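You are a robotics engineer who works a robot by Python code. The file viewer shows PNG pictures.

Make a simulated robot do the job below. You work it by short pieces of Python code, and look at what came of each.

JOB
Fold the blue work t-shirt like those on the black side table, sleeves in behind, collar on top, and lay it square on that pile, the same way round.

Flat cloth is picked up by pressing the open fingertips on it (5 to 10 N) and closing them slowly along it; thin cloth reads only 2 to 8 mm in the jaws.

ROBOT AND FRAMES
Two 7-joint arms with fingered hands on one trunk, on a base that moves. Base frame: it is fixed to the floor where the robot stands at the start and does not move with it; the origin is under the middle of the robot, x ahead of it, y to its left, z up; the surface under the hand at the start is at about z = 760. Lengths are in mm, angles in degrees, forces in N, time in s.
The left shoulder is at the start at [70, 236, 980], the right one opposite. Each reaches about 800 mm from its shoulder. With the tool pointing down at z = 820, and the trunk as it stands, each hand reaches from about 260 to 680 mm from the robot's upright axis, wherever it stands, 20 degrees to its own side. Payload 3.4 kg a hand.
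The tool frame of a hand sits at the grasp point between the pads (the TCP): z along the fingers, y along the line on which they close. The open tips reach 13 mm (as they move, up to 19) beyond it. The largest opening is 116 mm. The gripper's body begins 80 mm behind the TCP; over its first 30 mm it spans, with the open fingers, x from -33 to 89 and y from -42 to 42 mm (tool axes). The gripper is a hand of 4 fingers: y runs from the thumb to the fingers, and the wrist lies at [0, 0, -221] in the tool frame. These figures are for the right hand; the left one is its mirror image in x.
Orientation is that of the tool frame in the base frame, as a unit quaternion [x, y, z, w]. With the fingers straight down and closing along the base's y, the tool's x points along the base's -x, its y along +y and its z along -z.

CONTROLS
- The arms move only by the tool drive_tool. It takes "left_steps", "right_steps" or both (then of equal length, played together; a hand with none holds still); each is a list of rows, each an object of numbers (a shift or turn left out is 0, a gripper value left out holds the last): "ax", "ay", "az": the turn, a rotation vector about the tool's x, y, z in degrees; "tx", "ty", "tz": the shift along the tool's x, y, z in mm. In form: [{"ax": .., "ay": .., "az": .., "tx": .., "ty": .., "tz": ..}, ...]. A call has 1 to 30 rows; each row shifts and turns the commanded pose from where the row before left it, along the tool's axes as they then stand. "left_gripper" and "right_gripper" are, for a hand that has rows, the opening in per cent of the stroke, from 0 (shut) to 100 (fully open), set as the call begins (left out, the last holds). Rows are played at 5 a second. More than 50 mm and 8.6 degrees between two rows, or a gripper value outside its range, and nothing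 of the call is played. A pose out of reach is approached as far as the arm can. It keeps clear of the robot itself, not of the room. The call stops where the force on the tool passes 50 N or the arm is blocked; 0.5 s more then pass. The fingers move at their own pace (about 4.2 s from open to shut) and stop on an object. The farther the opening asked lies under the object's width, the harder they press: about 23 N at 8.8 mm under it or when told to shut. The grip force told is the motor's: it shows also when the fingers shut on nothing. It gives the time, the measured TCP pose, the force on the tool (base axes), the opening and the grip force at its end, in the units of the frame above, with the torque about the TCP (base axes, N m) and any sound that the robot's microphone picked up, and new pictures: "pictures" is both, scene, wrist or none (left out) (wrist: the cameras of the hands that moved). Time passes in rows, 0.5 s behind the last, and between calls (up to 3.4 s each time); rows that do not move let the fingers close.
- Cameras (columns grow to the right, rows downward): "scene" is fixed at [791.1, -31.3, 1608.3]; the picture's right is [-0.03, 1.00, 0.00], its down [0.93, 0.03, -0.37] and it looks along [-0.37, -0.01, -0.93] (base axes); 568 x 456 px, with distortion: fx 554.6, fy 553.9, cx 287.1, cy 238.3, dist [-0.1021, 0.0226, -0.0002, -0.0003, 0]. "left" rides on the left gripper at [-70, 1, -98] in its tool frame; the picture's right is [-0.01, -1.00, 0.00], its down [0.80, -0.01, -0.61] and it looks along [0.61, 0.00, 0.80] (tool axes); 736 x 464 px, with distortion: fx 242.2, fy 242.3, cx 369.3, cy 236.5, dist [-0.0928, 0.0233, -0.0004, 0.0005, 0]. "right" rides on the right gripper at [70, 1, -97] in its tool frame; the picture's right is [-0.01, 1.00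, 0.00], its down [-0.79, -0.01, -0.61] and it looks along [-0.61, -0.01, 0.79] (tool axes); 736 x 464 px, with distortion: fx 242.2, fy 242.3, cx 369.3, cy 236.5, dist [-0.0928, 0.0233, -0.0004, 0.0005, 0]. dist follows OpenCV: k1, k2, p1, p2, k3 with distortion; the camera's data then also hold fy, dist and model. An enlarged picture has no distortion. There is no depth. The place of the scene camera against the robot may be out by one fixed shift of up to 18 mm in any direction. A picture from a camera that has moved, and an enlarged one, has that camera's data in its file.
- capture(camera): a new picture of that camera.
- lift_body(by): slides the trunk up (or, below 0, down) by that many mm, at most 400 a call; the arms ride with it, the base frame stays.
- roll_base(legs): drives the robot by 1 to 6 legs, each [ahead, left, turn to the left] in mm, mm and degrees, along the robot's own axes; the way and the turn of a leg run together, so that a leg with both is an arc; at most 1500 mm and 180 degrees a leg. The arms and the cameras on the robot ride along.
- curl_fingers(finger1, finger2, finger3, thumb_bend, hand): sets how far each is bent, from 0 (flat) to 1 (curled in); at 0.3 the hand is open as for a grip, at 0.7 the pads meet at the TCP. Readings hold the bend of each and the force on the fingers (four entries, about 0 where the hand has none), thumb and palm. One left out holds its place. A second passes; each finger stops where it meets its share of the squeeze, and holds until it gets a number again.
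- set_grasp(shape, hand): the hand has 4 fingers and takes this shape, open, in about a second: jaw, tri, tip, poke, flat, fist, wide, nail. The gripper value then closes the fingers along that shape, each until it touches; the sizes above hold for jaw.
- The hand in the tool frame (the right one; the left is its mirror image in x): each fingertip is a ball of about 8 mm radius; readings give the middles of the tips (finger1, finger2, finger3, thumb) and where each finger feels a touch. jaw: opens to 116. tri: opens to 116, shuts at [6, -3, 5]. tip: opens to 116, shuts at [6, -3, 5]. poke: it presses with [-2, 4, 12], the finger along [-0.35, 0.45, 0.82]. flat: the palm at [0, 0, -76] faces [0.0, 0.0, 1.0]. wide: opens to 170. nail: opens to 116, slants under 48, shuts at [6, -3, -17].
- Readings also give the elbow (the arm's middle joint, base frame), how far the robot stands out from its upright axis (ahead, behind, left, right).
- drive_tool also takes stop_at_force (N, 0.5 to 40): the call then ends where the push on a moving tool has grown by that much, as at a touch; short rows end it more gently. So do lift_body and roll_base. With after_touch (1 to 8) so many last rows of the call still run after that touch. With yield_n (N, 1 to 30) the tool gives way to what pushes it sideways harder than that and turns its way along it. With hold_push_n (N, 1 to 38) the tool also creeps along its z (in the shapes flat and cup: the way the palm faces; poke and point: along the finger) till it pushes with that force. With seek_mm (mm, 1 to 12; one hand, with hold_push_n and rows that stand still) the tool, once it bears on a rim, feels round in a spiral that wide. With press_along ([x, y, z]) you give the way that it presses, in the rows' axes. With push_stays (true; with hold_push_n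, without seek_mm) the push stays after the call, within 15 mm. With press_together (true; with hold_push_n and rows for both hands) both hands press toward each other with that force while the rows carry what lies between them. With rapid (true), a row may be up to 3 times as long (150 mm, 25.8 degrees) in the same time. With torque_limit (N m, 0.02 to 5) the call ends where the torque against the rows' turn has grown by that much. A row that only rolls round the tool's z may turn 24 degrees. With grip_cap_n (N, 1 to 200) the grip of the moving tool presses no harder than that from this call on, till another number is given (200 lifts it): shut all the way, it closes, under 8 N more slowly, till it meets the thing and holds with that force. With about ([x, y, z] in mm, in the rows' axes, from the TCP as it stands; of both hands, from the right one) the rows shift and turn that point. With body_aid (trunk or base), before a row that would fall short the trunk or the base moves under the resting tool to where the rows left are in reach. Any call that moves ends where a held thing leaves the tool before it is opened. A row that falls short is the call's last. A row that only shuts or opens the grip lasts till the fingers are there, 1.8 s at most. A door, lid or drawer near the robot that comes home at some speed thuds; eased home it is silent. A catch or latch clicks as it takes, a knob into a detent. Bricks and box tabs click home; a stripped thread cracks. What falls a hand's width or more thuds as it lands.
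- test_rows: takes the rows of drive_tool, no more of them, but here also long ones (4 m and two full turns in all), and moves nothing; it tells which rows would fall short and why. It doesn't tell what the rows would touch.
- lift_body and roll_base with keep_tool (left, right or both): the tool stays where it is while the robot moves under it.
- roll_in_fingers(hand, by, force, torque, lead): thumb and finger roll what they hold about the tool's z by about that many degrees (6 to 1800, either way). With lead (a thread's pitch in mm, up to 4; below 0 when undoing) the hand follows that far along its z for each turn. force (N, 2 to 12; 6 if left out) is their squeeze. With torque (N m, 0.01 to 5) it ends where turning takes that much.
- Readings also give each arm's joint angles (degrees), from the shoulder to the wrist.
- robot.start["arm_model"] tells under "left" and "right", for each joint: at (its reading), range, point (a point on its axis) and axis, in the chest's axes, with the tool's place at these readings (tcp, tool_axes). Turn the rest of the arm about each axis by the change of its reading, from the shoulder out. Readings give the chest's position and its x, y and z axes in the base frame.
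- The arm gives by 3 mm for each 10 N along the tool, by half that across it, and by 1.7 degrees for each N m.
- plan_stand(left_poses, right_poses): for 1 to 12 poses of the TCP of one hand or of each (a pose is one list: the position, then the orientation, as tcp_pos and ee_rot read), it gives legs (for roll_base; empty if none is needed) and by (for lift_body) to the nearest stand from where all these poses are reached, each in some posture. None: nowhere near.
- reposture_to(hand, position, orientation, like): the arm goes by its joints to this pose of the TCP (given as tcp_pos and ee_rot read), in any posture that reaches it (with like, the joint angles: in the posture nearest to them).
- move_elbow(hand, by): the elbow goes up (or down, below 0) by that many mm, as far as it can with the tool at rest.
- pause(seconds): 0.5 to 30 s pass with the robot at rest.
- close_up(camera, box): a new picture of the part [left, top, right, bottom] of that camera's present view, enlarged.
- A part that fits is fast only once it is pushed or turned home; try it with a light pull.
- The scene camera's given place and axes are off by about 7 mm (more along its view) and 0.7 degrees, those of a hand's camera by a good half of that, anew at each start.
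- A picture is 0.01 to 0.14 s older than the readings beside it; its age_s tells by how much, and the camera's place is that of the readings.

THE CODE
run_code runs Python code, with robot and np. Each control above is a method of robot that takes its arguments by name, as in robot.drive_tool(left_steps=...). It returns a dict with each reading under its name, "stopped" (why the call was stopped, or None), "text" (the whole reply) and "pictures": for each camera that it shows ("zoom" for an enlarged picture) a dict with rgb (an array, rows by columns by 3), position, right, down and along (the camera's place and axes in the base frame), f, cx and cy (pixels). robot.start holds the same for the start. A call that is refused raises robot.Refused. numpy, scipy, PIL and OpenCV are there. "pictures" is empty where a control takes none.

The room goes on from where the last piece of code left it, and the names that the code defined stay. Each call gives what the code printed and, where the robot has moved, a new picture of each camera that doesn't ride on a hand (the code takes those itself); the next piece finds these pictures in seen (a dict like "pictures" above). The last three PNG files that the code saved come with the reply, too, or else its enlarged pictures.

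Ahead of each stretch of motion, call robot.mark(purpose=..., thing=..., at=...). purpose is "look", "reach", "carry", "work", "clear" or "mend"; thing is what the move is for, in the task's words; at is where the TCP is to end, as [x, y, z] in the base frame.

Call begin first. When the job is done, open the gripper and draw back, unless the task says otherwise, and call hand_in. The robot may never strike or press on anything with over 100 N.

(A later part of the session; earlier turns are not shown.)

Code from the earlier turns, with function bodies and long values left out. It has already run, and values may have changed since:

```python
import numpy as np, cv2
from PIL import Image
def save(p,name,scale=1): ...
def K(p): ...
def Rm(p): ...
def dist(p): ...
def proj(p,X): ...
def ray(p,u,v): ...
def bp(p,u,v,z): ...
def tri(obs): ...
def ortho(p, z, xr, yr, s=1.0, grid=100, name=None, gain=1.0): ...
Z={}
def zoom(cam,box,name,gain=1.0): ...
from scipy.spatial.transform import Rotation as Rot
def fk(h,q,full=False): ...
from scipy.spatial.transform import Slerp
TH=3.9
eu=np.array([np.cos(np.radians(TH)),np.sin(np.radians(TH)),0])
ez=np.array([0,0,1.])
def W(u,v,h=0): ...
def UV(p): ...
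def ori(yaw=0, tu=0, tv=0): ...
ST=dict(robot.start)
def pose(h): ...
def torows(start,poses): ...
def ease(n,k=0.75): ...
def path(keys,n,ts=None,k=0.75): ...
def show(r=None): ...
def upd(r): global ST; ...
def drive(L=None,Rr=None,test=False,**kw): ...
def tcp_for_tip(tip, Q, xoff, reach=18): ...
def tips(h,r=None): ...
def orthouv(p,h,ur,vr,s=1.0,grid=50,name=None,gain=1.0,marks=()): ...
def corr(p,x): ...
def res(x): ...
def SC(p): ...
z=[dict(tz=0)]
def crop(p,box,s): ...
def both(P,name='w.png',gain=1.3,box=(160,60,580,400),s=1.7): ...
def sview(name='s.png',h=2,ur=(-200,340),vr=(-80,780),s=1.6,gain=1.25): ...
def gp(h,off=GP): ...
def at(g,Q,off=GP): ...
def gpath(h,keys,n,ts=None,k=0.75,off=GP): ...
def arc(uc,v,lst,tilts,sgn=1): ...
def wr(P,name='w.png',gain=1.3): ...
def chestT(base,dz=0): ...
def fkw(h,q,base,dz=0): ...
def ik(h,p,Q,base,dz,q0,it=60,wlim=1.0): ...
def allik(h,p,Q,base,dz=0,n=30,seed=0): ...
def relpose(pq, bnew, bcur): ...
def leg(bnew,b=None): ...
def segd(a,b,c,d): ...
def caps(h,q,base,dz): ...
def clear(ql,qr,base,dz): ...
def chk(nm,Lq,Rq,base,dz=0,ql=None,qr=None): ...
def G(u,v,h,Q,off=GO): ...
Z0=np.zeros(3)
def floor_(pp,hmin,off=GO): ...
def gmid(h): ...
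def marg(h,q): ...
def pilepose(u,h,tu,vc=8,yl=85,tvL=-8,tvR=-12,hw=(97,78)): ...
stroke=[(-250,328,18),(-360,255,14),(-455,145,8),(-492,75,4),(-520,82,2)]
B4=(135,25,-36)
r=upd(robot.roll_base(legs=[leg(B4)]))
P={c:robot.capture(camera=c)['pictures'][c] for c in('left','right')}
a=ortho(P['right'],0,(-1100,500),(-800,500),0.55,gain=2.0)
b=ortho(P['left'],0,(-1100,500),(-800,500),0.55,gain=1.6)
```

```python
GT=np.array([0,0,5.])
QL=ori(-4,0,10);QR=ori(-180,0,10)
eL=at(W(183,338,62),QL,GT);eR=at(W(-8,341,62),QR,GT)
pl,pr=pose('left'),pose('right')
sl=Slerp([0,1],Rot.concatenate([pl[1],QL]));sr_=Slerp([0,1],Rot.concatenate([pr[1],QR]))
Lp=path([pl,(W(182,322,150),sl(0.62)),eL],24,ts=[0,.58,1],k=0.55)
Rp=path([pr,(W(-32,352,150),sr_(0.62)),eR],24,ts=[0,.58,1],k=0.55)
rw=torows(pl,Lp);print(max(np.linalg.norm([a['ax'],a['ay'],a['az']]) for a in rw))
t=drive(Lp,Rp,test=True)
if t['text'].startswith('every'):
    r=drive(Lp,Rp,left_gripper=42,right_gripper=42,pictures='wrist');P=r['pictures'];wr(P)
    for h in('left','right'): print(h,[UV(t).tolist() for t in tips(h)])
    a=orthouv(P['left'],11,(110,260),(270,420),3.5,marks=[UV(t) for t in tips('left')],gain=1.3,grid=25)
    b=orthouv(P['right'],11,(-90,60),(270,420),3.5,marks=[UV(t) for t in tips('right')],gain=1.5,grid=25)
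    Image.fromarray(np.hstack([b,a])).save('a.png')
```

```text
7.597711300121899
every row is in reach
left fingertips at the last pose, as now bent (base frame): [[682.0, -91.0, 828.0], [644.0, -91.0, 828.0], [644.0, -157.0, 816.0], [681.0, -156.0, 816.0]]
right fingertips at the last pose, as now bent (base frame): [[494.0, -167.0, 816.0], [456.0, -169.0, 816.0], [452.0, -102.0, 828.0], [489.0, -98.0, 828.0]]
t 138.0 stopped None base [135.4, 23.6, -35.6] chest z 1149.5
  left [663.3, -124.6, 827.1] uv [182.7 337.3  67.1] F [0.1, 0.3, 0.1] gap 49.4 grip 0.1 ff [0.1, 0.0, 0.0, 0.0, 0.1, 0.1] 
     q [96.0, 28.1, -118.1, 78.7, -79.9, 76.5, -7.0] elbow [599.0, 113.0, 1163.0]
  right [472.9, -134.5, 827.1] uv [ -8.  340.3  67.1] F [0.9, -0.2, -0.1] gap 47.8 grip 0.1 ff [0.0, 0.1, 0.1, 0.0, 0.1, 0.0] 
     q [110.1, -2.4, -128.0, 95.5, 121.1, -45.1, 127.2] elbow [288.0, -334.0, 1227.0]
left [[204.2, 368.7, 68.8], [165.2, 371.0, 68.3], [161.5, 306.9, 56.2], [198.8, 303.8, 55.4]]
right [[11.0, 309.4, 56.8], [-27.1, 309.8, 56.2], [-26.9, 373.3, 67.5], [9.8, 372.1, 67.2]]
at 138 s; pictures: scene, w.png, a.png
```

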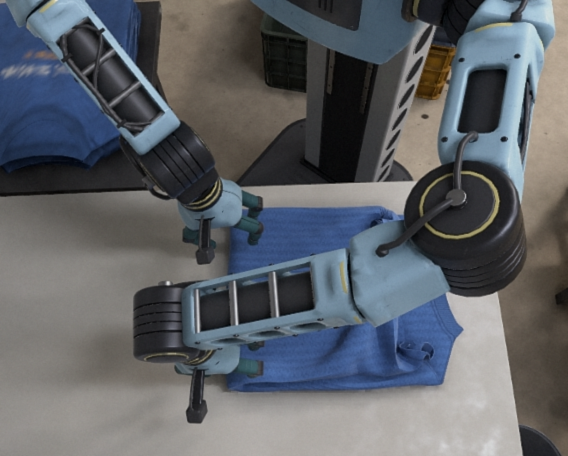

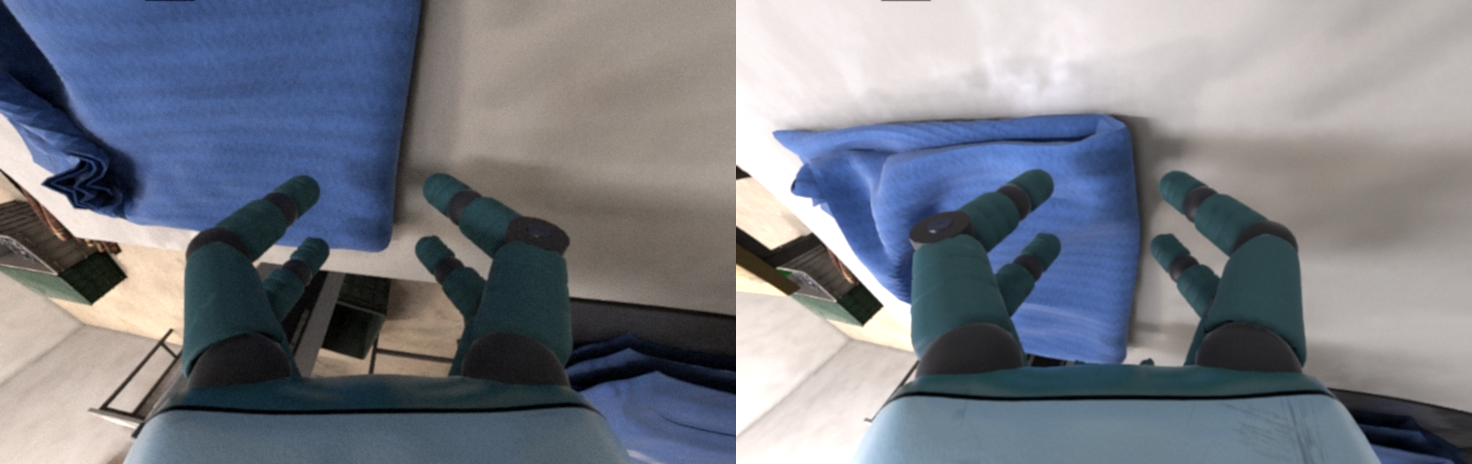

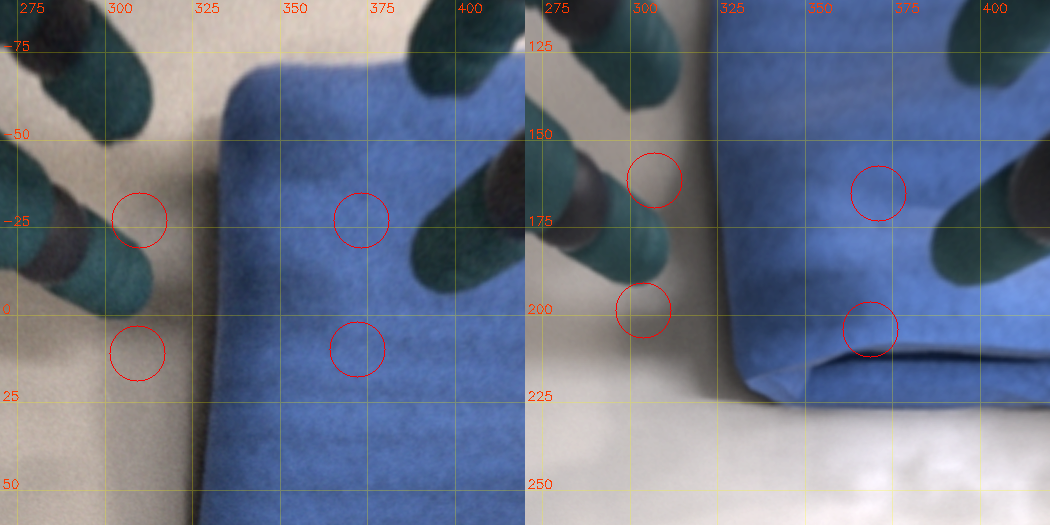

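```python
Lp=gpath('left',[(W(177,339,17.5),QL)],6,off=GT);Rp=gpath('right',[(W(-12,344,17.5),QR)],6,off=GT)
t=drive(Lp,Rp,test=True)
if t['text'].startswith('every'):
    r=drive(Lp,Rp)
    r=upd(robot.drive_tool(left_steps=z*6,right_steps=z*6,hold_push_n=8,pictures='wrist'))
    for h in('left','right'): print(h,[UV(t).tolist() for t in tips(h)],r[h+'_wrist_torque'])
    both(r['pictures'],gain=1.5)
```

```text
every row is in reach
left fingertips at the last pose, as now bent (base frame): [[677.0, -91.0, 783.0], [639.0, -91.0, 783.0], [638.0, -156.0, 772.0], [675.0, -156.0, 771.0]]
right fingertips at the last pose, as now bent (base frame): [[490.0, -161.0, 772.0], [452.0, -164.0, 772.0], [448.0, -101.0, 783.0], [485.0, -98.0, 783.0]]
t 139.6 stopped None base [135.4, 23.6, -35.6] chest z 1149.5
  left [657.9, -124.6, 782.4] uv [177.3 337.6  22.4] F [0.4, 0.3, 0.4] gap 49.4 grip 0.0 ff [0.0, 0.0, 0.0, 0.0, 0.0, 0.1] 
     q [90.9, 26.1, -119.3, 75.9, -82.2, 72.2, -6.5] elbow [597.0, 104.0, 1140.0]
  right [468.8, -131.5, 782.0] uv [-11.9 343.6  22. ] F [0.2, 0.1, 0.4] gap 47.8 grip 0.0 ff [0.1, 0.0, 0.1, 0.0, 0.1, 0.0] 
     q [104.2, -4.8, -131.4, 92.5, 117.6, -41.2, 128.1] elbow [298.0, -329.0, 1197.0]
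t 141.7 stopped None base [135.3, 23.6, -35.6] chest z 1149.6
  left [657.4, -124.5, 779.3] uv [176.8 337.8  19.3] F [-1.5, -0.2, 8.3] gap 48.2 grip 0.0 ff [0.0, 0.0, 0.0, 0.0, 7.6, 0.0] 
     q [90.4, 26.2, -119.3, 75.8, -82.7, 71.4, -6.6] elbow [597.0, 104.0, 1138.0]
  right [468.7, -131.8, 779.4] uv [-12.  343.3  19.4] F [1.8, -0.1, 7.3] gap 49.2 grip 0.1 ff [1.2, 5.1, 0.1, 0.0, 0.0, 0.0] 
     q [103.7, -5.2, -131.7, 91.9, 117.2, -41.2, 128.1] elbow [299.0, -327.0, 1195.0]
left [[198.2, 369.0, 19.5], [159.4, 371.6, 20.2], [155.6, 307.4, 8.6], [193.8, 306.2, 8.9]] [-0.33, -0.1, -0.07]
right [[7.2, 312.3, 10.0], [-31.3, 312.2, 10.0], [-31.1, 377.0, 19.9], [6.5, 375.1, 20.8]] [-0.19, 0.14, 0.08]
at 142 s; pictures: scene, w.png
```

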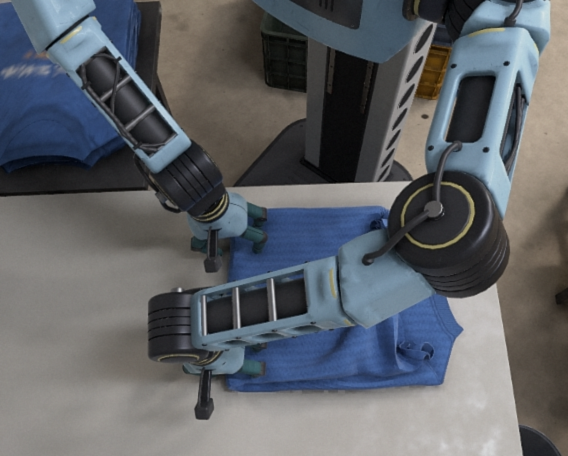

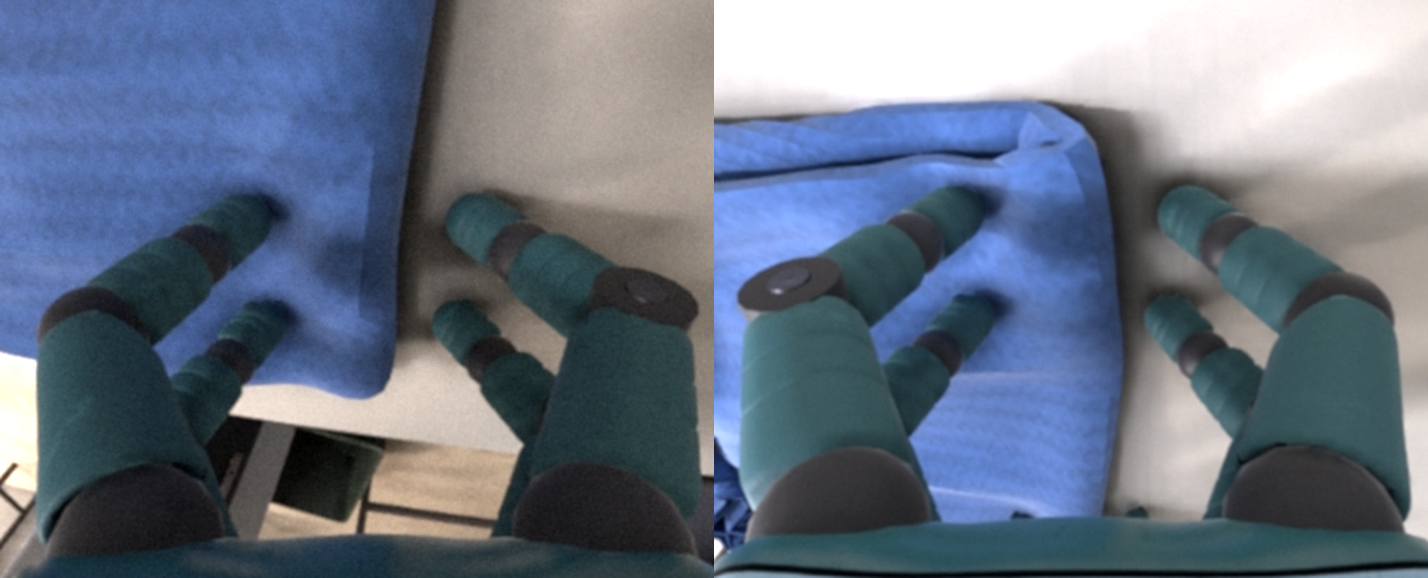

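```python
dt=[0,0,0.4,1.7,3.7,6.3,8.5,8.5,8.5,8.5,8.5,8.5];dh=[0,-.4,-.8,-1,-1,-1,-1,-1,-1,-1,-1,-1]
def scoop(h):
    g=gp(h,GT);Q=pose(h)[1]
    return [at(g+d*ez,Rot.from_rotvec(np.radians(a)*eu)*Q,GT) for a,d in zip(dt,dh)]
r=drive(scoop('left'),scoop('right'),left_gripper=0,right_gripper=0,hold_push_n=8,pictures='wrist')
for h in('left','right'): print(h,[UV(t).tolist() for t in tips(h)],r[h+'_wrist_torque'])
both(r['pictures'],gain=1.5)
Z['rg']=zoom('right',[270,110,480,300],'z1.png',1.7)
Z['lg']=zoom('left',[270,110,480,300],'z2.png',1.3)
```

```text
t 147.9 stopped None base [135.4, 23.5, -35.6] chest z 1149.6
  left [657.0, -124.2, 774.8] uv [176.4 338.1  14.8] F [-0.4, -0.9, 8.1] gap 3.6 grip 23.4 ff [0.0, 0.0, 0.0, 0.0, 0.0, 0.0] 
     q [87.6, 17.7, -120.0, 63.8, -79.8, 80.1, -10.1] elbow [583.0, 67.0, 1124.0]
  right [468.2, -131.9, 776.7] uv [-12.5 343.2  16.7] F [0.7, -1.3, 8.1] gap 14.6 grip 23.5 ff [0.0, 0.0, 0.0, 0.0, 0.1, 0.0] 
     q [97.9, 2.2, -128.4, 90.8, 120.0, -40.9, 118.6] elbow [284.0, -359.0, 1170.0]
left [[197.4, 358.4, 17.6], [159.3, 359.1, 17.8], [157.3, 341.0, 13.7], [193.8, 340.4, 13.5]] [0.1, 0.04, 0.02]
right [[6.7, 341.3, 13.8], [-32.0, 341.9, 14.5], [-31.1, 360.9, 19.0], [5.6, 358.8, 19.1]] [0.1, 0.06, 0.04]
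z1.png (461, 736, 3) {'position': array([ 539.5, -159.1,  869.4]), 'right': array([ 0.0551, -0.9455, -0.3207]), 'down': array([-0.7829, -0.2402,  0.5738]), 'along': array([-0.6197,  0.2195, -0.7535]), 'f': 566.9, 'cx': 353.8, 'cy': 308.4, 'age_s': 0.044}
z2.png (461, 736, 3) {'position': array([ 729. , -154.9,  866. ]), 'right': array([ 9.000e-04, -9.476e-01, -3.197e-01]), 'down': array([-0.7824, -0.1998,  0.5899]), 'along': array([-0.6228,  0.2495, -0.7415]), 'f': 566.9, 'cx': 353.8, 'cy': 308.4, 'age_s': 0.026}
at 149 s; pictures: scene, w.png, z1.png, z2.png
```

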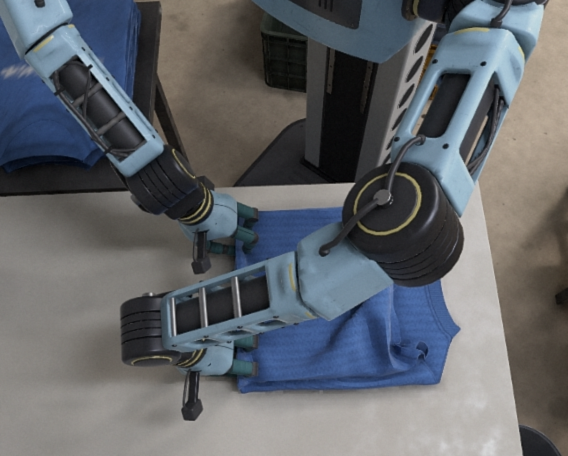

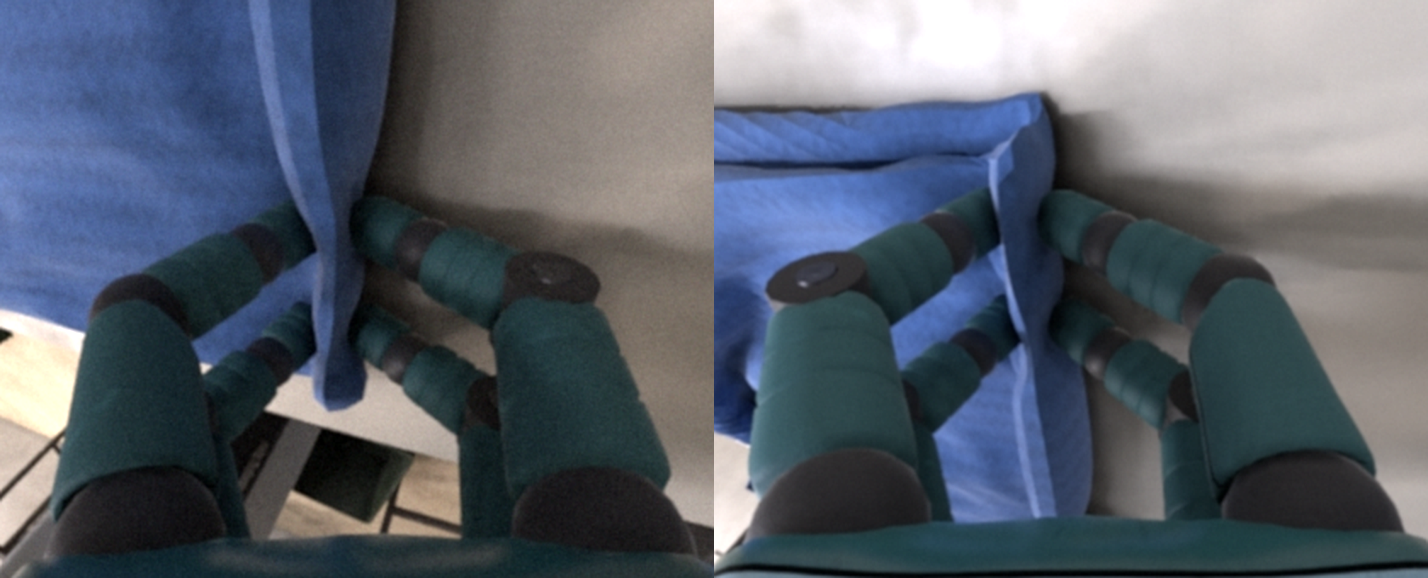

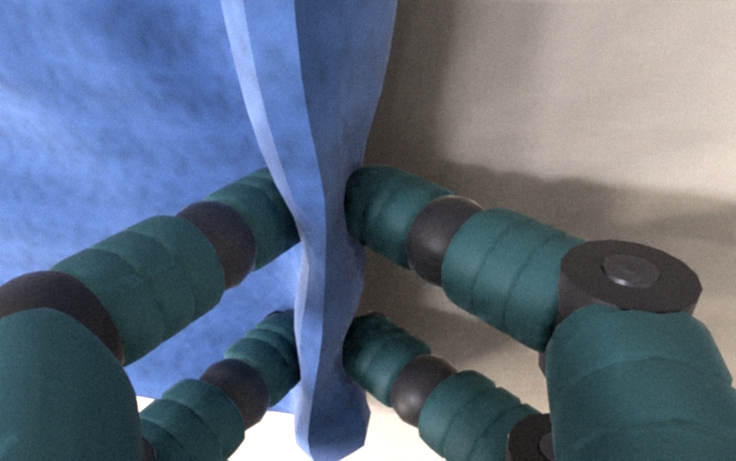

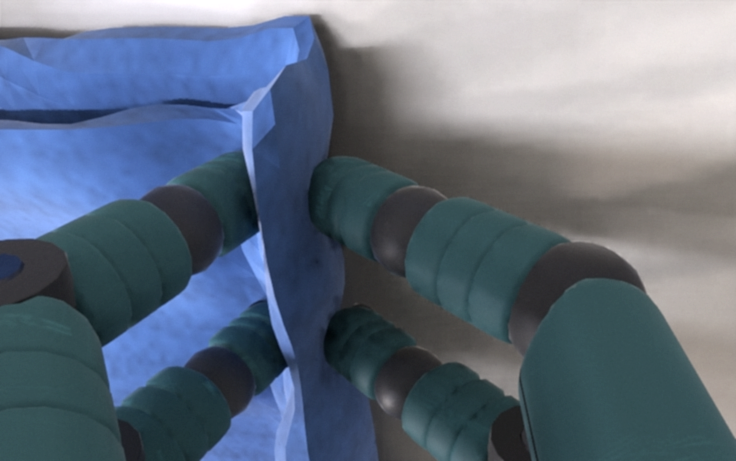

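```python
def gmid4(h): return np.array(ST[h+'_fingertips']).mean(0)
OL,OR_=gmid4('left'),gmid4('right');print(OL,OR_)
gl,gr=UV(gp('left',OL)),UV(gp('right',OR_));print(gl,gr)
Lp=gpath('left',[(W(gl[0],gl[1]+28,85),ori(-4,0,14)),(W(gl[0]+4,gl[1]+62,240),ori(-4,0,6)),(W(gl[0]+8,gl[1]+62,390),ori(-4,0,0))],26,off=OL,k=0.8)
Rp=gpath('right',[(W(gr[0],gr[1]+28,85),ori(-180,0,14)),(W(gr[0]+4,gr[1]+62,240),ori(-180,-4,6)),(W(gr[0]+8,gr[1]+62,390),ori(-180,-7,0))],26,off=OR_,k=0.8)
t=drive(Lp,Rp,test=True)
if t['text'].startswith('every'):
    robot.mark(purpose='carry',thing='folded blue work t-shirt: onto the pile on the black side table',at=[float(x) for x in W(-492,107,80).round()])
    r=drive(Lp,Rp,pictures='wrist');P=r['pictures'];wr(P)
    for h in('left','right'): print(h,[UV(t).tolist() for t in tips(h)])
    Z['sg']=zoom('scene',[130,60,450,400],'z1.png',1.5)
```

```text
[ 0.3  11.3   2.95] [-0.2  -7.05  2.5 ]
[176.9 349.7  15.6] [-12.7 350.7  16.6]
every row is in reach
left fingertips at the last pose, as now bent (base frame): [[681.0, -37.0, 1146.0], [643.0, -39.0, 1146.0], [643.0, -58.0, 1148.0], [680.0, -56.0, 1148.0]]
right fingertips at the last pose, as now bent (base frame): [[493.0, -71.0, 1146.0], [455.0, -72.0, 1150.0], [454.0, -53.0, 1149.0], [490.0, -52.0, 1145.0]]
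t 154.3 stopped None base [135.4, 23.6, -35.6] chest z 1149.0
  left [662.2, -58.5, 1150.1] uv [186.1 403.3 390.1] F [-0.4, -0.4, -1.5] gap 3.1 grip 23.1 ff [0.0, 0.0, 0.1, 0.0, 0.0, 0.1] 
     q [128.8, 45.5, -103.5, 86.7, -63.8, 106.0, -12.6] elbow [571.0, 218.0, 1277.0]
  right [474.1, -68.4, 1149.7] uv [ -2.3 406.2 389.7] F [-0.2, -0.2, -1.3] gap 13.7 grip 22.8 ff [0.0, 0.0, 0.0, 0.0, 0.0, 0.0] 
     q [135.0, -12.0, -97.6, 66.2, 141.4, -99.0, 127.3] elbow [257.0, -249.0, 1331.0]
left [[206.8, 422.9, 386.1], [167.7, 423.1, 386.1], [167.0, 404.5, 386.8], [203.4, 405.2, 388.0]]
right [[16.7, 401.8, 383.8], [-21.0, 403.8, 388.8], [-21.2, 423.7, 388.8], [15.0, 421.5, 384.9]]
z1.png (453, 568, 3) {'position': array([ 791.1,  -31.3, 1608.3]), 'right': array([-0.0314,  0.9995,  0.    ]), 'down': array([ 0.9283,  0.0292, -0.3706]), 'along': array([-0.3704, -0.0116, -0.9288]), 'f': 724.5, 'cx': 279.8, 'cy': 237.6, 'age_s': 0.093}
at 155 s; pictures: scene, w.png, z1.png
```

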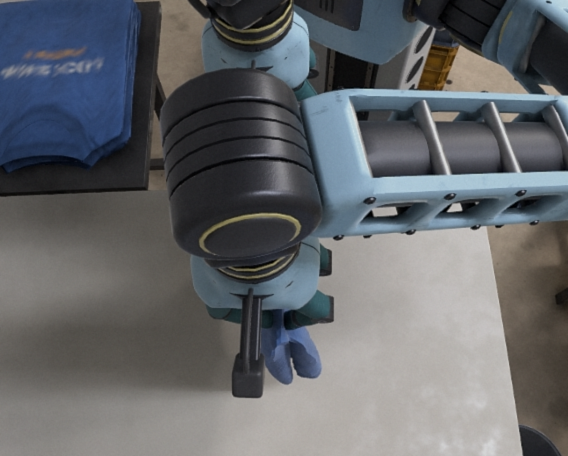

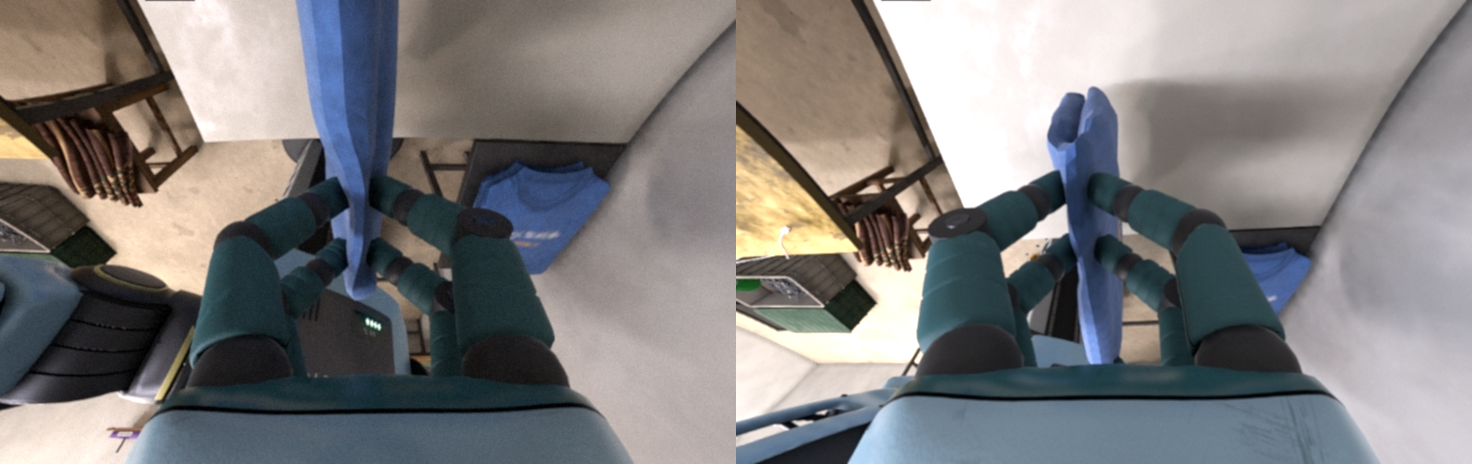

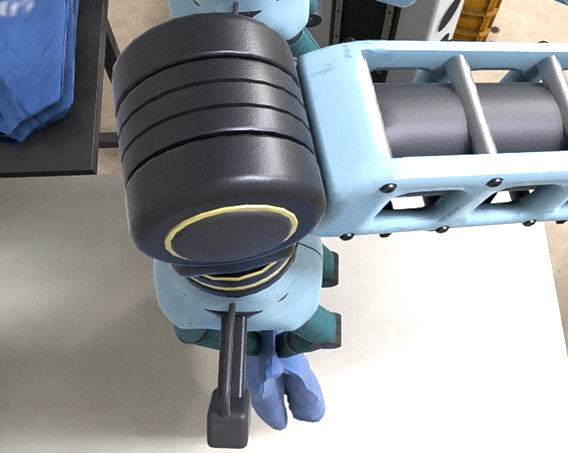

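```python
OL,OR_=gmid4('left'),gmid4('right')
B=ST['robot x, y, heading'];B4p=(100,-15,-59)
def pp(u,h,tu,vc=12,tvL=-4,tvR=-10):
    return at(W(u,vc+99,h),ori(86,tu,tvL),OL),at(W(u,vc-90.5,h),ori(-90,tu,tvR),OR_)
sL,sR=pp(-75,390,8)
rl,rr=relpose(sL,B4p,B),relpose(sR,B4p,B)
gl0,gr0=gp('left',OL),gp('right',OR_);gl1,gr1=rl[0]+rl[1].apply(OL),rr[0]+rr[1].apply(OR_)
c0,c1=(gl0+gr0)/2,(gl1+gr1)/2;d0,d1=gl0-gr0,gl1-gr1
ang=np.degrees(np.arctan2(d1[1],d1[0])-np.arctan2(d0[1],d0[0]));print(UV(c0),UV(c1),ang,np.linalg.norm(d0),np.linalg.norm(d1))
Rz=lambda a:Rot.from_euler('z',a,degrees=True)
Lp=[];Rp=[]
for s_ in ease(28,0.9):
    c=c0+(c1-c0)*s_;d=Rz(ang*s_).apply(d0+(Rz(-ang).apply(d1)-d0)*s_)
    for lst,h,e,sg,of in((Lp,'left',rl,.5,OL),(Rp,'right',rr,-.5,OR_)):
        Q=Rz(ang*s_)*Slerp([0,1],Rot.concatenate([pose(h)[1],Rz(-ang)*e[1]]))(min(s_,1))
        lst.append(at(c+sg*d,Q,of))
t=drive(Lp,Rp,test=True)
a_,b_=ST['left_joint angles'],ST['right_joint angles']
for i in (6,13,20,27): a_,b_=chk(str(i),Lp[i],Rp[i],B,169,a_,b_)
```

```text
[ 91.8 413.3 386.7] [124.7 208.8 390. ] 113.02730066086741 188.84127958293047 189.49999999999997
right hand would fall short: row 20, 21, 22, 23, 24, 26 (row 20: the arm is stretched; short by 4.0 mm and 1.0 degrees; the last pose is in reach with the trunk moved by 150.0 mm; with body_aid the robot looks for a place from which the rows are in reach)
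left fingertips at the last pose, as now bent (base frame): [[554.0, -159.0, 1146.0], [570.0, -193.0, 1149.0], [587.0, -186.0, 1153.0], [570.0, -153.0, 1151.0]]
right fingertips at the last pose, as now bent (base frame): [[658.0, -320.0, 1150.0], [673.0, -354.0, 1156.0], [657.0, -363.0, 1154.0], [642.0, -330.0, 1147.0]]
6 L [ 129   45 -104   85  -64  105    4] 0 R [ 125   -8  -91   65  125 -107  108] 0 arms/wall/chest (21, 304, 120)
13 L [ 128   45 -102   90  -65  102   48] 0 R [ 122   -5  -96   52  112 -107   50] 0 arms/wall/chest (23, 287, 127)
20 L [ 131   35 -102   92  -64   99   97] 0 R [ 112  -10  -81   25   87 -103   -6] 29 arms/wall/chest (43, 231, 130)
27 L [ 132   24 -105   86  -62   98  116] 0 R [ 102   -6  -73   25   80 -103   -6] 127 arms/wall/chest (72, 183, 147)
at 155 s; pictures: scene
```

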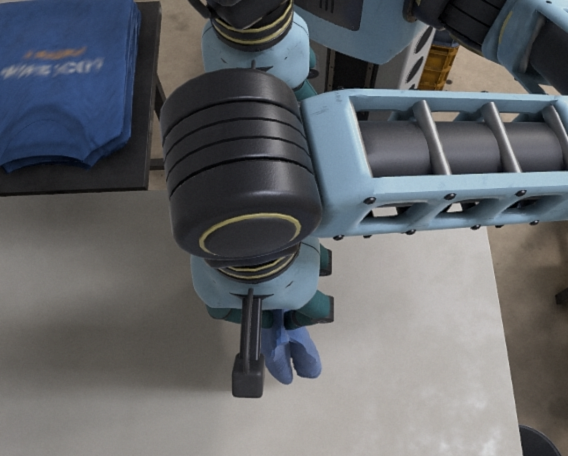

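```python
B4p=(150,-12,-59)
sL,sR=pp(-68,385,13)
rl,rr=relpose(sL,B4p,B),relpose(sR,B4p,B)
gl1,gr1=rl[0]+rl[1].apply(OL),rr[0]+rr[1].apply(OR_)
c1=(gl1+gr1)/2;d1=gl1-gr1
ang=np.degrees(np.arctan2(d1[1],d1[0])-np.arctan2(d0[1],d0[0]));print(UV(c0),UV(c1),ang)
Lp=[];Rp=[]
for s_ in ease(28,0.9):
    c=c0+(c1-c0)*s_;d=Rz(ang*s_).apply(d0+(Rz(-ang).apply(d1)-d0)*s_)
    for lst,h,e,sg,of in((Lp,'left',rl,.5,OL),(Rp,'right',rr,-.5,OR_)):
        Q=Rz(ang*s_)*Slerp([0,1],Rot.concatenate([pose(h)[1],Rz(-ang)*e[1]]))(min(s_,1))
        lst.append(at(c+sg*d,Q,of))
t=drive(Lp,Rp,test=True)
a_,b_=ST['left_joint angles'],ST['right_joint angles']
for i in (6,13,20,27): a_,b_=chk(str(i),Lp[i],Rp[i],B,169,a_,b_)
for u_,h_,tu_ in [(-150,352,14),(-215,333,15),(-270,308,15)]: a_,b_=chk('B4p',*pp(u_,h_,tu_),B4p,169,a_,b_)
B5=(-45,-25,-59)
for u_,h_,tu_ in [(-270,308,15),(-360,250,13),(-455,145,8),(-492,75,4),(-520,85,2)]: a_,b_=chk('B5',*pp(u_,h_,tu_),B5,169,a_,b_)
```

```text
[ 91.8 413.3 386.7] [ 84.9 192.1 385. ] 113.02730066086747
every row is in reach
left fingertips at the last pose, as now bent (base frame): [[515.0, -179.0, 1140.0], [532.0, -213.0, 1143.0], [549.0, -205.0, 1148.0], [531.0, -173.0, 1146.0]]
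right fingertips at the last pose, as now bent (base frame): [[619.0, -339.0, 1146.0], [635.0, -374.0, 1152.0], [619.0, -383.0, 1148.0], [604.0, -349.0, 1142.0]]
6 L [ 128   46 -103   87  -64  104    5] 0 R [ 126   -6  -91   68  126 -107  109] 0 arms/wall/chest (21, 298, 122)
13 L [ 128   45 -100   96  -66  100   53] 0 R [ 124    2  -96   65  112 -104   55] 0 arms/wall/chest (23, 260, 136)
20 L [ 132   30 -102   96  -65   97  104] 0 R [115   5 -90  51  99 -97   1] 0 arms/wall/chest (25, 236, 146)
27 L [ 135   17 -106   87  -60   97  123] 0 R [111   0 -83  37  94 -95 -26] 0 arms/wall/chest (26, 206, 144)
B4p L [ 135    5 -105   87  -57   92  133] 0 R [110  26 -87  73  98 -90 -16] 0 arms/wall/chest (26, 27, 135)
B4p L [ 135   -6 -104   82  -55   91  139] 0 R [108  42 -87  89  98 -88 -15] 0 arms/wall/chest (26, 27, 118)
B4p L [ 132  -16 -102   76  -55   91  143] 0 R [105  53 -86  99  96 -88 -17] 0 arms/wall/chest (26, 27, 105)
B5 L [ 128   17 -108   96  -68   91  131] 0 R [102  12 -84  59  91 -86 -17] 0 arms/wall/chest (26, 27, 153)
B5 L [ 124    4 -108   95  -67   83  143] 0 R [ 97  33 -87  85  88 -83 -12] 0 arms/wall/chest (26, 27, 137)
B5 L [ 103   -9 -104   89  -83   80  155] 0 R [ 83  49 -86 100  77 -80 -12] 0 arms/wall/chest (26, 27, 134)
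B5 L [  80  -11  -98   83 -104   85  155] 0 R [ 71  52 -83 100  69 -78 -14] 0 arms/wall/chest (26, 27, 128)
B5 L [  81  -15  -97   80 -102   84  156] 0 R [ 72  56 -83 103  70 -80 -15] 0 arms/wall/chest (26, 27, 114)
at 155 s; pictures: scene
```

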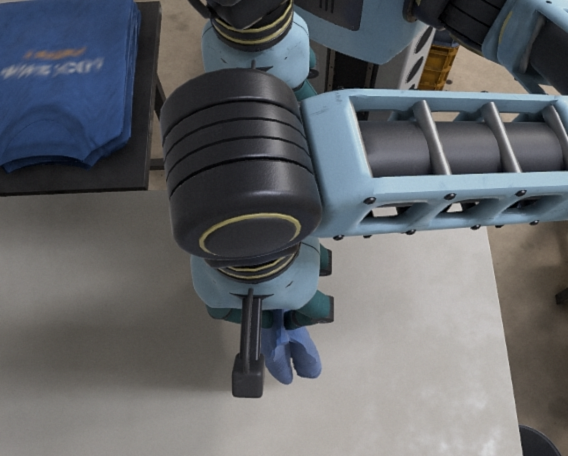

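```python
r=drive(Lp,Rp,pictures='wrist');P=r['pictures'];wr(P)
for h in('left','right'): print(h,[UV(t).tolist() for t in tips(h)])
Z['sg']=zoom('scene',[0,100,320,420],'z1.png',1.6)
```

```text
t 161.8 stopped None base [135.4, 23.6, -35.6] chest z 1149.2
  left [540.9, -187.4, 1150.0] uv [ 56.3 282.9 390. ] F [0.1, -0.6, -0.7] gap 2.9 grip 23.5 ff [0.1, 0.1, 0.0, 0.0, 0.1, 0.0] 
     q [140.4, 16.1, -112.0, 88.1, -55.2, 93.0, 121.3] elbow [507.0, 110.0, 1351.0]
  right [623.4, -357.4, 1151.8] uv [127.  107.7 391.8] F [0.1, 0.5, -0.8] gap 13.2 grip 22.8 ff [0.0, 0.1, 0.0, 0.0, 0.0, 0.1] 
     q [115.6, 1.1, -94.3, 38.6, 105.1, -91.3, -25.5] elbow [270.0, -335.0, 1266.0]
left [[31.5, 294.1, 380.4], [46.9, 258.2, 383.0], [63.5, 265.1, 387.8], [48.4, 297.4, 386.8]]
right [[124.3, 127.1, 386.0], [137.3, 91.8, 392.5], [121.0, 83.8, 389.2], [107.9, 118.8, 382.2]]
z1.png (453, 568, 3) {'position': array([ 791.1,  -31.3, 1608.3]), 'right': array([-0.0314,  0.9995,  0.    ]), 'down': array([ 0.9283,  0.0292, -0.3706]), 'along': array([-0.3704, -0.0116, -0.9288]), 'f': 756.4, 'cx': 428.5, 'cy': 195.2, 'age_s': 0.064}
at 162 s; pictures: scene, w.png, z1.png
```

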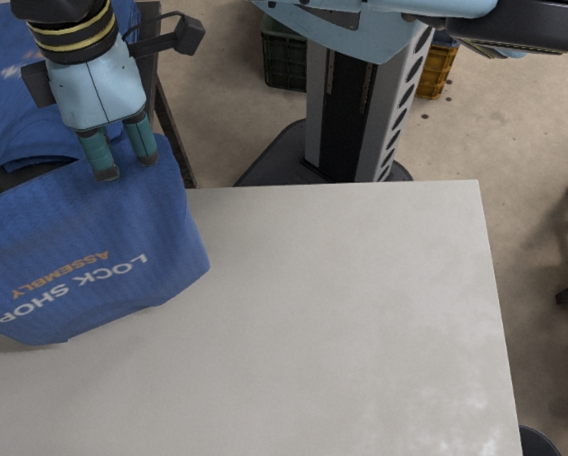

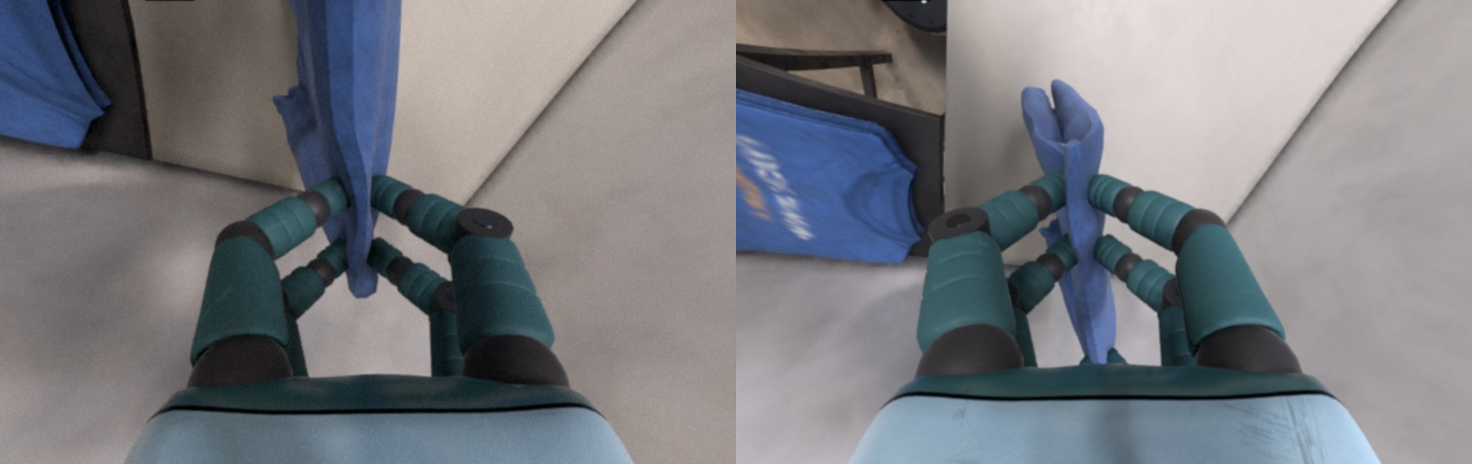

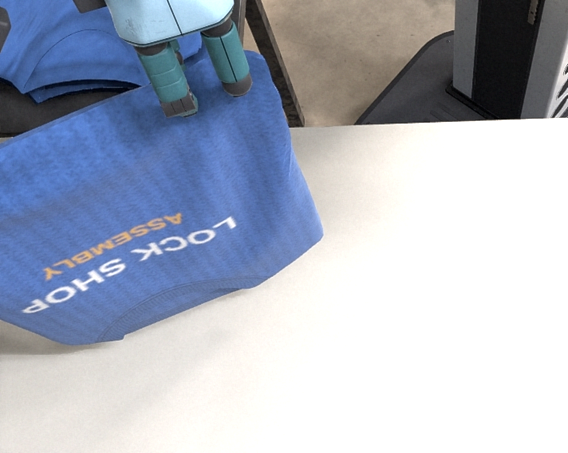

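```python
zs=SC(Z['sg'])
gl_,gr_=gp('left',OL),gp('right',OR_);dl=(gl_-gr_)/np.linalg.norm(gl_-gr_);nn=np.cross(dl,ez);cc=(gl_+gr_)/2
print('normal',nn.round(2),'grip h',UV(cc))
for h_ in (20,30,40,50,60,80):
    a=bp(zs,252,289,760+h_);b=bp(zs,124,339,760+h_);s1=bp(zs,323,237,760+h_+40)
    print(h_,'tip dist',round(np.linalg.norm(a-b)),'off-plane',round((a-cc)@nn),round((b-cc)@nn),'along',round((a-cc)@dl),round((b-cc)@dl),'shoulder',round((s1-cc)@nn),round((s1-cc)@dl))
Z['rg']=zoom('right',[220,0,460,240],'z1.png',1.7)
Z['lg']=zoom('left',[240,50,450,290],'z2.png',1.4)
```

```text
normal [ 0.89  0.46 -0.  ] grip h [ 84.9 191.8 385.9]
20 tip dist 144 off-plane 22 15 along 33 -111 shoulder 15 127
30 tip dist 142 off-plane 26 18 along 35 -108 shoulder 19 126
40 tip dist 141 off-plane 29 22 along 36 -105 shoulder 23 126
50 tip dist 139 off-plane 33 25 along 37 -102 shoulder 27 126
60 tip dist 137 off-plane 36 29 along 38 -99 shoulder 30 126
80 tip dist 134 off-plane 43 36 along 40 -93 shoulder 38 126
z1.png (461, 736, 3) {'position': array([ 565.1, -291.2, 1232.7]), 'right': array([0.8516, 0.4745, 0.2229]), 'down': array([ 0.1818, -0.6661,  0.7234]), 'along': array([ 0.4917, -0.5754, -0.6536]), 'f': 424.4, 'cx': 425.4, 'cy': 454.2, 'age_s': 0.022}
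z2.png (461, 736, 3) {'position': array([ 489.7, -128.6, 1241.2]), 'right': array([0.8842, 0.4085, 0.2267]), 'down': array([ 0.1831, -0.7494,  0.6363]), 'along': array([ 0.4298, -0.5211, -0.7373]), 'f': 436.6, 'cx': 416.2, 'cy': 361.1, 'age_s': 0.036}
at 162 s; pictures: z1.png, z2.png
```

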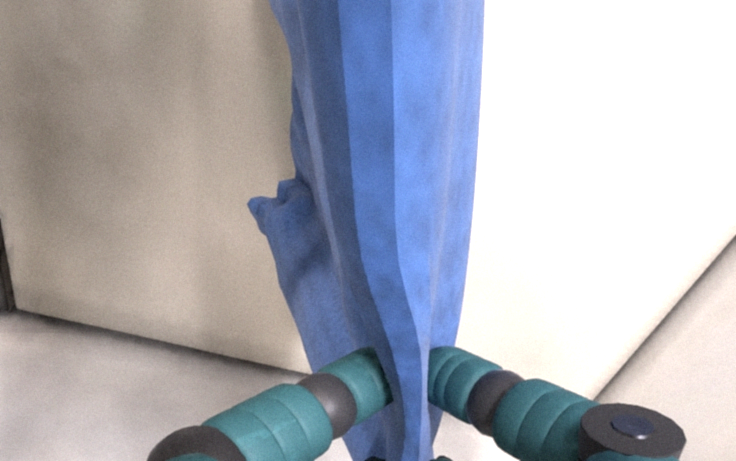

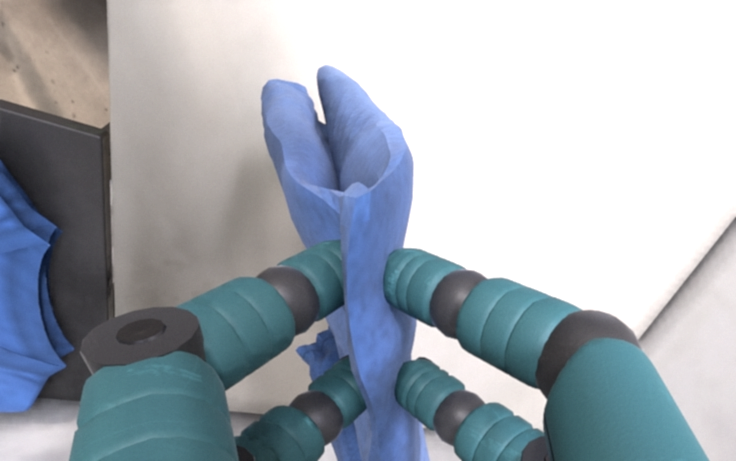

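```python
def loc(X): X=np.array(X);return np.array([(X-cc)@nn,(X-cc)@dl,X[2]-cc[2]]).round()
X,e=tri([(Z['rg'],249,205),(Z['lg'],298,352)]);print('lump',loc(X),e)
for nm,(a,b) in {'front shoulder':((326,67),(323,237))}.items():
    X,e=tri([(Z['lg'],*a),(zs,*b)]);print(nm,loc(X),e)
Z['rg2']=zoom('right',[260,60,340,160],'z1.png',1.9)
Z['lg2']=zoom('left',[290,200,360,270],'z2.png',1.6)
```

```text
lump [ -61. -113. -274.] [np.float64(0.046963534590438), np.float64(0.046963534590412054)]
front shoulder [  14.  126. -329.] [np.float64(1.0316959282003044), np.float64(1.0316959282003748)]
z1.png (461, 736, 3) {'position': array([ 565.1, -291.2, 1232.7]), 'right': array([0.8516, 0.4745, 0.2229]), 'down': array([ 0.1818, -0.6661,  0.7234]), 'along': array([ 0.4917, -0.5754, -0.6536]), 'f': 1010.0, 'cx': 672.6, 'cy': 782.9, 'age_s': 0.022}
z2.png (461, 736, 3) {'position': array([ 489.7, -128.6, 1241.2]), 'right': array([0.8842, 0.4085, 0.2267]), 'down': array([ 0.1831, -0.7494,  0.6363]), 'along': array([ 0.4298, -0.5211, -0.7373]), 'f': 1574.9, 'cx': 659.0, 'cy': 240.0, 'age_s': 0.036}
at 162 s; pictures: z1.png, z2.png
```

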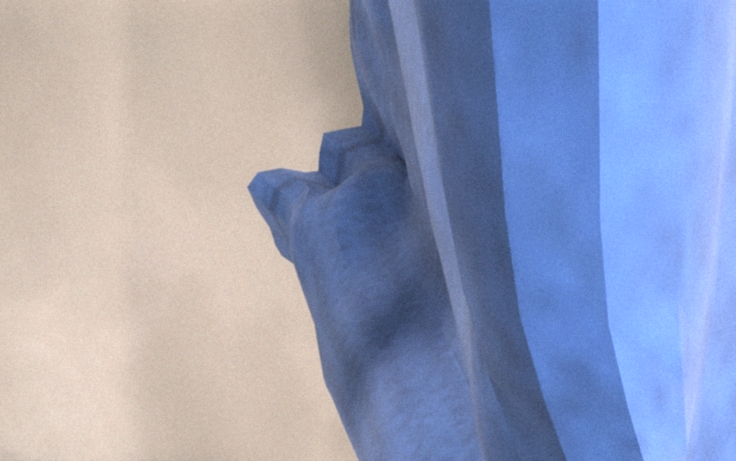

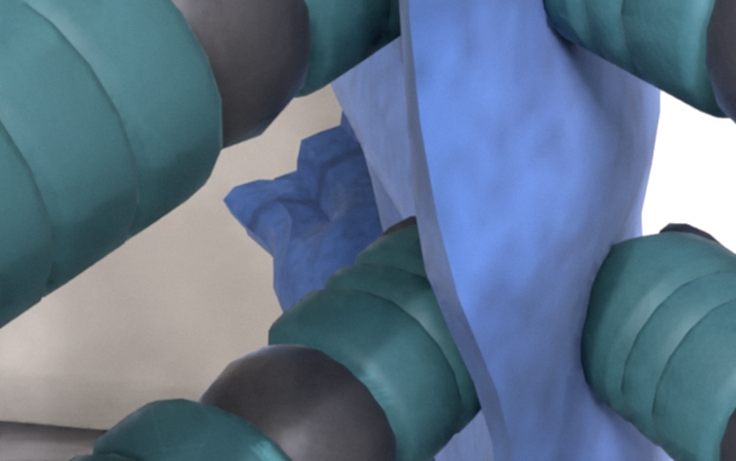

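```python
def pp(u,h,tu,vc=15,tvL=-4,tvR=-10,rot=1.5):
    k_=np.tan(np.radians(rot))
    return at(W(u-99*k_,vc+99,h),ori(86+rot,tu,tvL),OL),at(W(u+90.5*k_,vc-90.5,h),ori(-90+rot,tu,tvR),OR_)
B=ST['robot x, y, heading']
# base pose that puts the grips' middle at u=-28, v=19 with the line turned 1.5 deg
gl_,gr_=gp('left',OL),gp('right',OR_);dl=gl_-gr_
dth=(TH+90+1.5)-np.degrees(np.arctan2(dl[1],dl[0]))
rel=Rz(dth).apply((gl_+gr_)/2-[B[0],B[1],0]);tg=W(-28,19.2,0)
B4p=(tg[0]-rel[0],tg[1]-rel[1],B[2]+dth);print(B4p,leg(B4p))
for s_ in np.linspace(0,1,5):
    b_=np.array(B)+(np.array(B4p)-B)*s_;print(UV(relpose(pose('right'),B,b_)[0]) if False else UV(Rz(b_[2]-B[2]).apply(pose('right')[0]-[B[0],B[1],0])+[b_[0],b_[1],0]))
a_,b_=ST['left_joint angles'],ST['right_joint angles']
for u_,h_,tu_ in [(-120,317,15),(-240,305,18)]: a_,b_=chk('B4p',*pp(u_,h_,tu_),B4p,169,a_,b_)
B5=(-45,-22,-59)
for u_,h_,tu_ in [(-240,305,18),(-380,232,13),(-465,138,8),(-503,75,4),(-528,85,2)]: a_,b_=chk('B5',*pp(u_,h_,tu_),B5,169,a_,b_)
```

```text
(np.float64(176.7241436822236), np.float64(-14.751332435384427), np.float64(-57.31017540519152)) [56.6, 3.6, -21.71]
[127.  107.7 391.8]
[ 95.5  55.7 391.8]
[ 60.2   7.8 391.8]
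[ 21.6 -35.8 391.8]
[-19.9 -74.6 391.8]
B4p L [ 132    4 -106   91  -60   89  137] 0 R [106  32 -87  81  95 -86 -13] 0 arms/wall/chest (27, 30, 132)
B4p L [ 134  -19 -102   75  -56   92  145] 0 R [102  58 -83 104  96 -86 -17] 0 arms/wall/chest (27, 30, 99)
B5 L [ 128   19 -109   97  -71   92  131] 0 R [100   7 -81  51  88 -84 -21] 0 arms/wall/chest (27, 30, 156)
B5 L [ 123    0 -108   94  -67   81  147] 0 R [ 95  37 -86  89  87 -82 -13] 0 arms/wall/chest (27, 30, 133)
B5 L [ 101  -11 -104   87  -85   81  157] 0 R [ 81  51 -85 101  76 -79 -14] 0 arms/wall/chest (27, 30, 126)
B5 L [  79  -14  -98   81 -105   86  157] 0 R [ 71  54 -83 101  69 -78 -16] 0 arms/wall/chest (26, 30, 121)
B5 L [  80  -17  -97   78 -103   85  157] 0 R [ 72  57 -83 104  70 -80 -17] 0 arms/wall/chest (26, 30, 108)
at 162 s; pictures: none, as the robot has not moved
```

```python
r=upd(robot.roll_base(legs=[leg(B4p)]))
print(r['text'][:100])
OL,OR_=gmid4('left'),gmid4('right');print(UV(gp('left',OL)),UV(gp('right',OR_)))
P={c:robot.capture(camera=c)['pictures'][c] for c in('left','right')};wr(P)
Z['sg']=zoom('scene',[0,0,240,320],'z1.png',1.7)
keys=[(-55,363,14),(-86,339,15),(-122,318,16),(-170,311,17),(-240,305,18)]
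KLs=[pose('left')]+[pp(*k_)[0] for k_ in keys];KRs=[pose('right')]+[pp(*k_)[1] for k_ in keys]
ts=[0,.15,.315,.49,.70,1]
Lp=path(KLs,22,ts=ts,k=0.6);Rp=path(KRs,22,ts=ts,k=0.6)
t=drive(Lp,Rp,test=True)
```

```text
t 164.1 stopped None base [177.7, -13.2, -57.3] chest z 1149.2
  left [475.0, -360.4, 1149.8] uv [-21.2 114.8 389.8] F [-0.5, -0.8, -0.7] gap 2.9 grip 22.9 ff [0.0, 0.0, 0.0, 0.1, 0.0, 0.0] 
     q [140.3, 15.9, -112.0, 87.9, -55.1, 93.1, 121.4] elbow [553.0, -71.0, 1351.0]
  right [490.7, -548.8, 1151.0] uv [-18.4 -74.2 391. ] F [0.6, 0.4, -0.1] gap 13.2 grip 23.4 ff [0.0, 0.1, 0.0, 0.1, 0.0, 0.0] 
     q [115.4, 0.8, -94.2, 37.8, 105.2, -91.4, -26.0] elbow [171.0, -396.0, 1265.0]
time_s: 164.1
left_tcp_pos: [475.0, -360.4, 1149.8]
left_ee_rot: [0.718, -0.686, 0.099, -0.063]
left
[-30.7 114.2 384.2] [-23.1 -75.1 386.8]
z1.png (453, 568, 3) {'position': array([ 791.1,  -31.3, 1608.3]), 'right': array([-0.0314,  0.9995,  0.    ]), 'down': array([ 0.9283,  0.0292, -0.3706]), 'along': array([-0.3704, -0.0116, -0.9288]), 'f': 752.4, 'cx': 426.2, 'cy': 338.6, 'age_s': 0.104}
every row is in reach
left fingertips at the last pose, as now bent (base frame): [[243.0, -357.0, 1060.0], [246.0, -394.0, 1063.0], [264.0, -394.0, 1070.0], [260.0, -357.0, 1068.0]]
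right fingertips at the last pose, as now bent (base frame): [[279.0, -544.0, 1064.0], [280.0, -582.0, 1071.0], [263.0, -585.0, 1065.0], [262.0, -548.0, 1059.0]]
at 167 s; pictures: scene, w.png, z1.png
```

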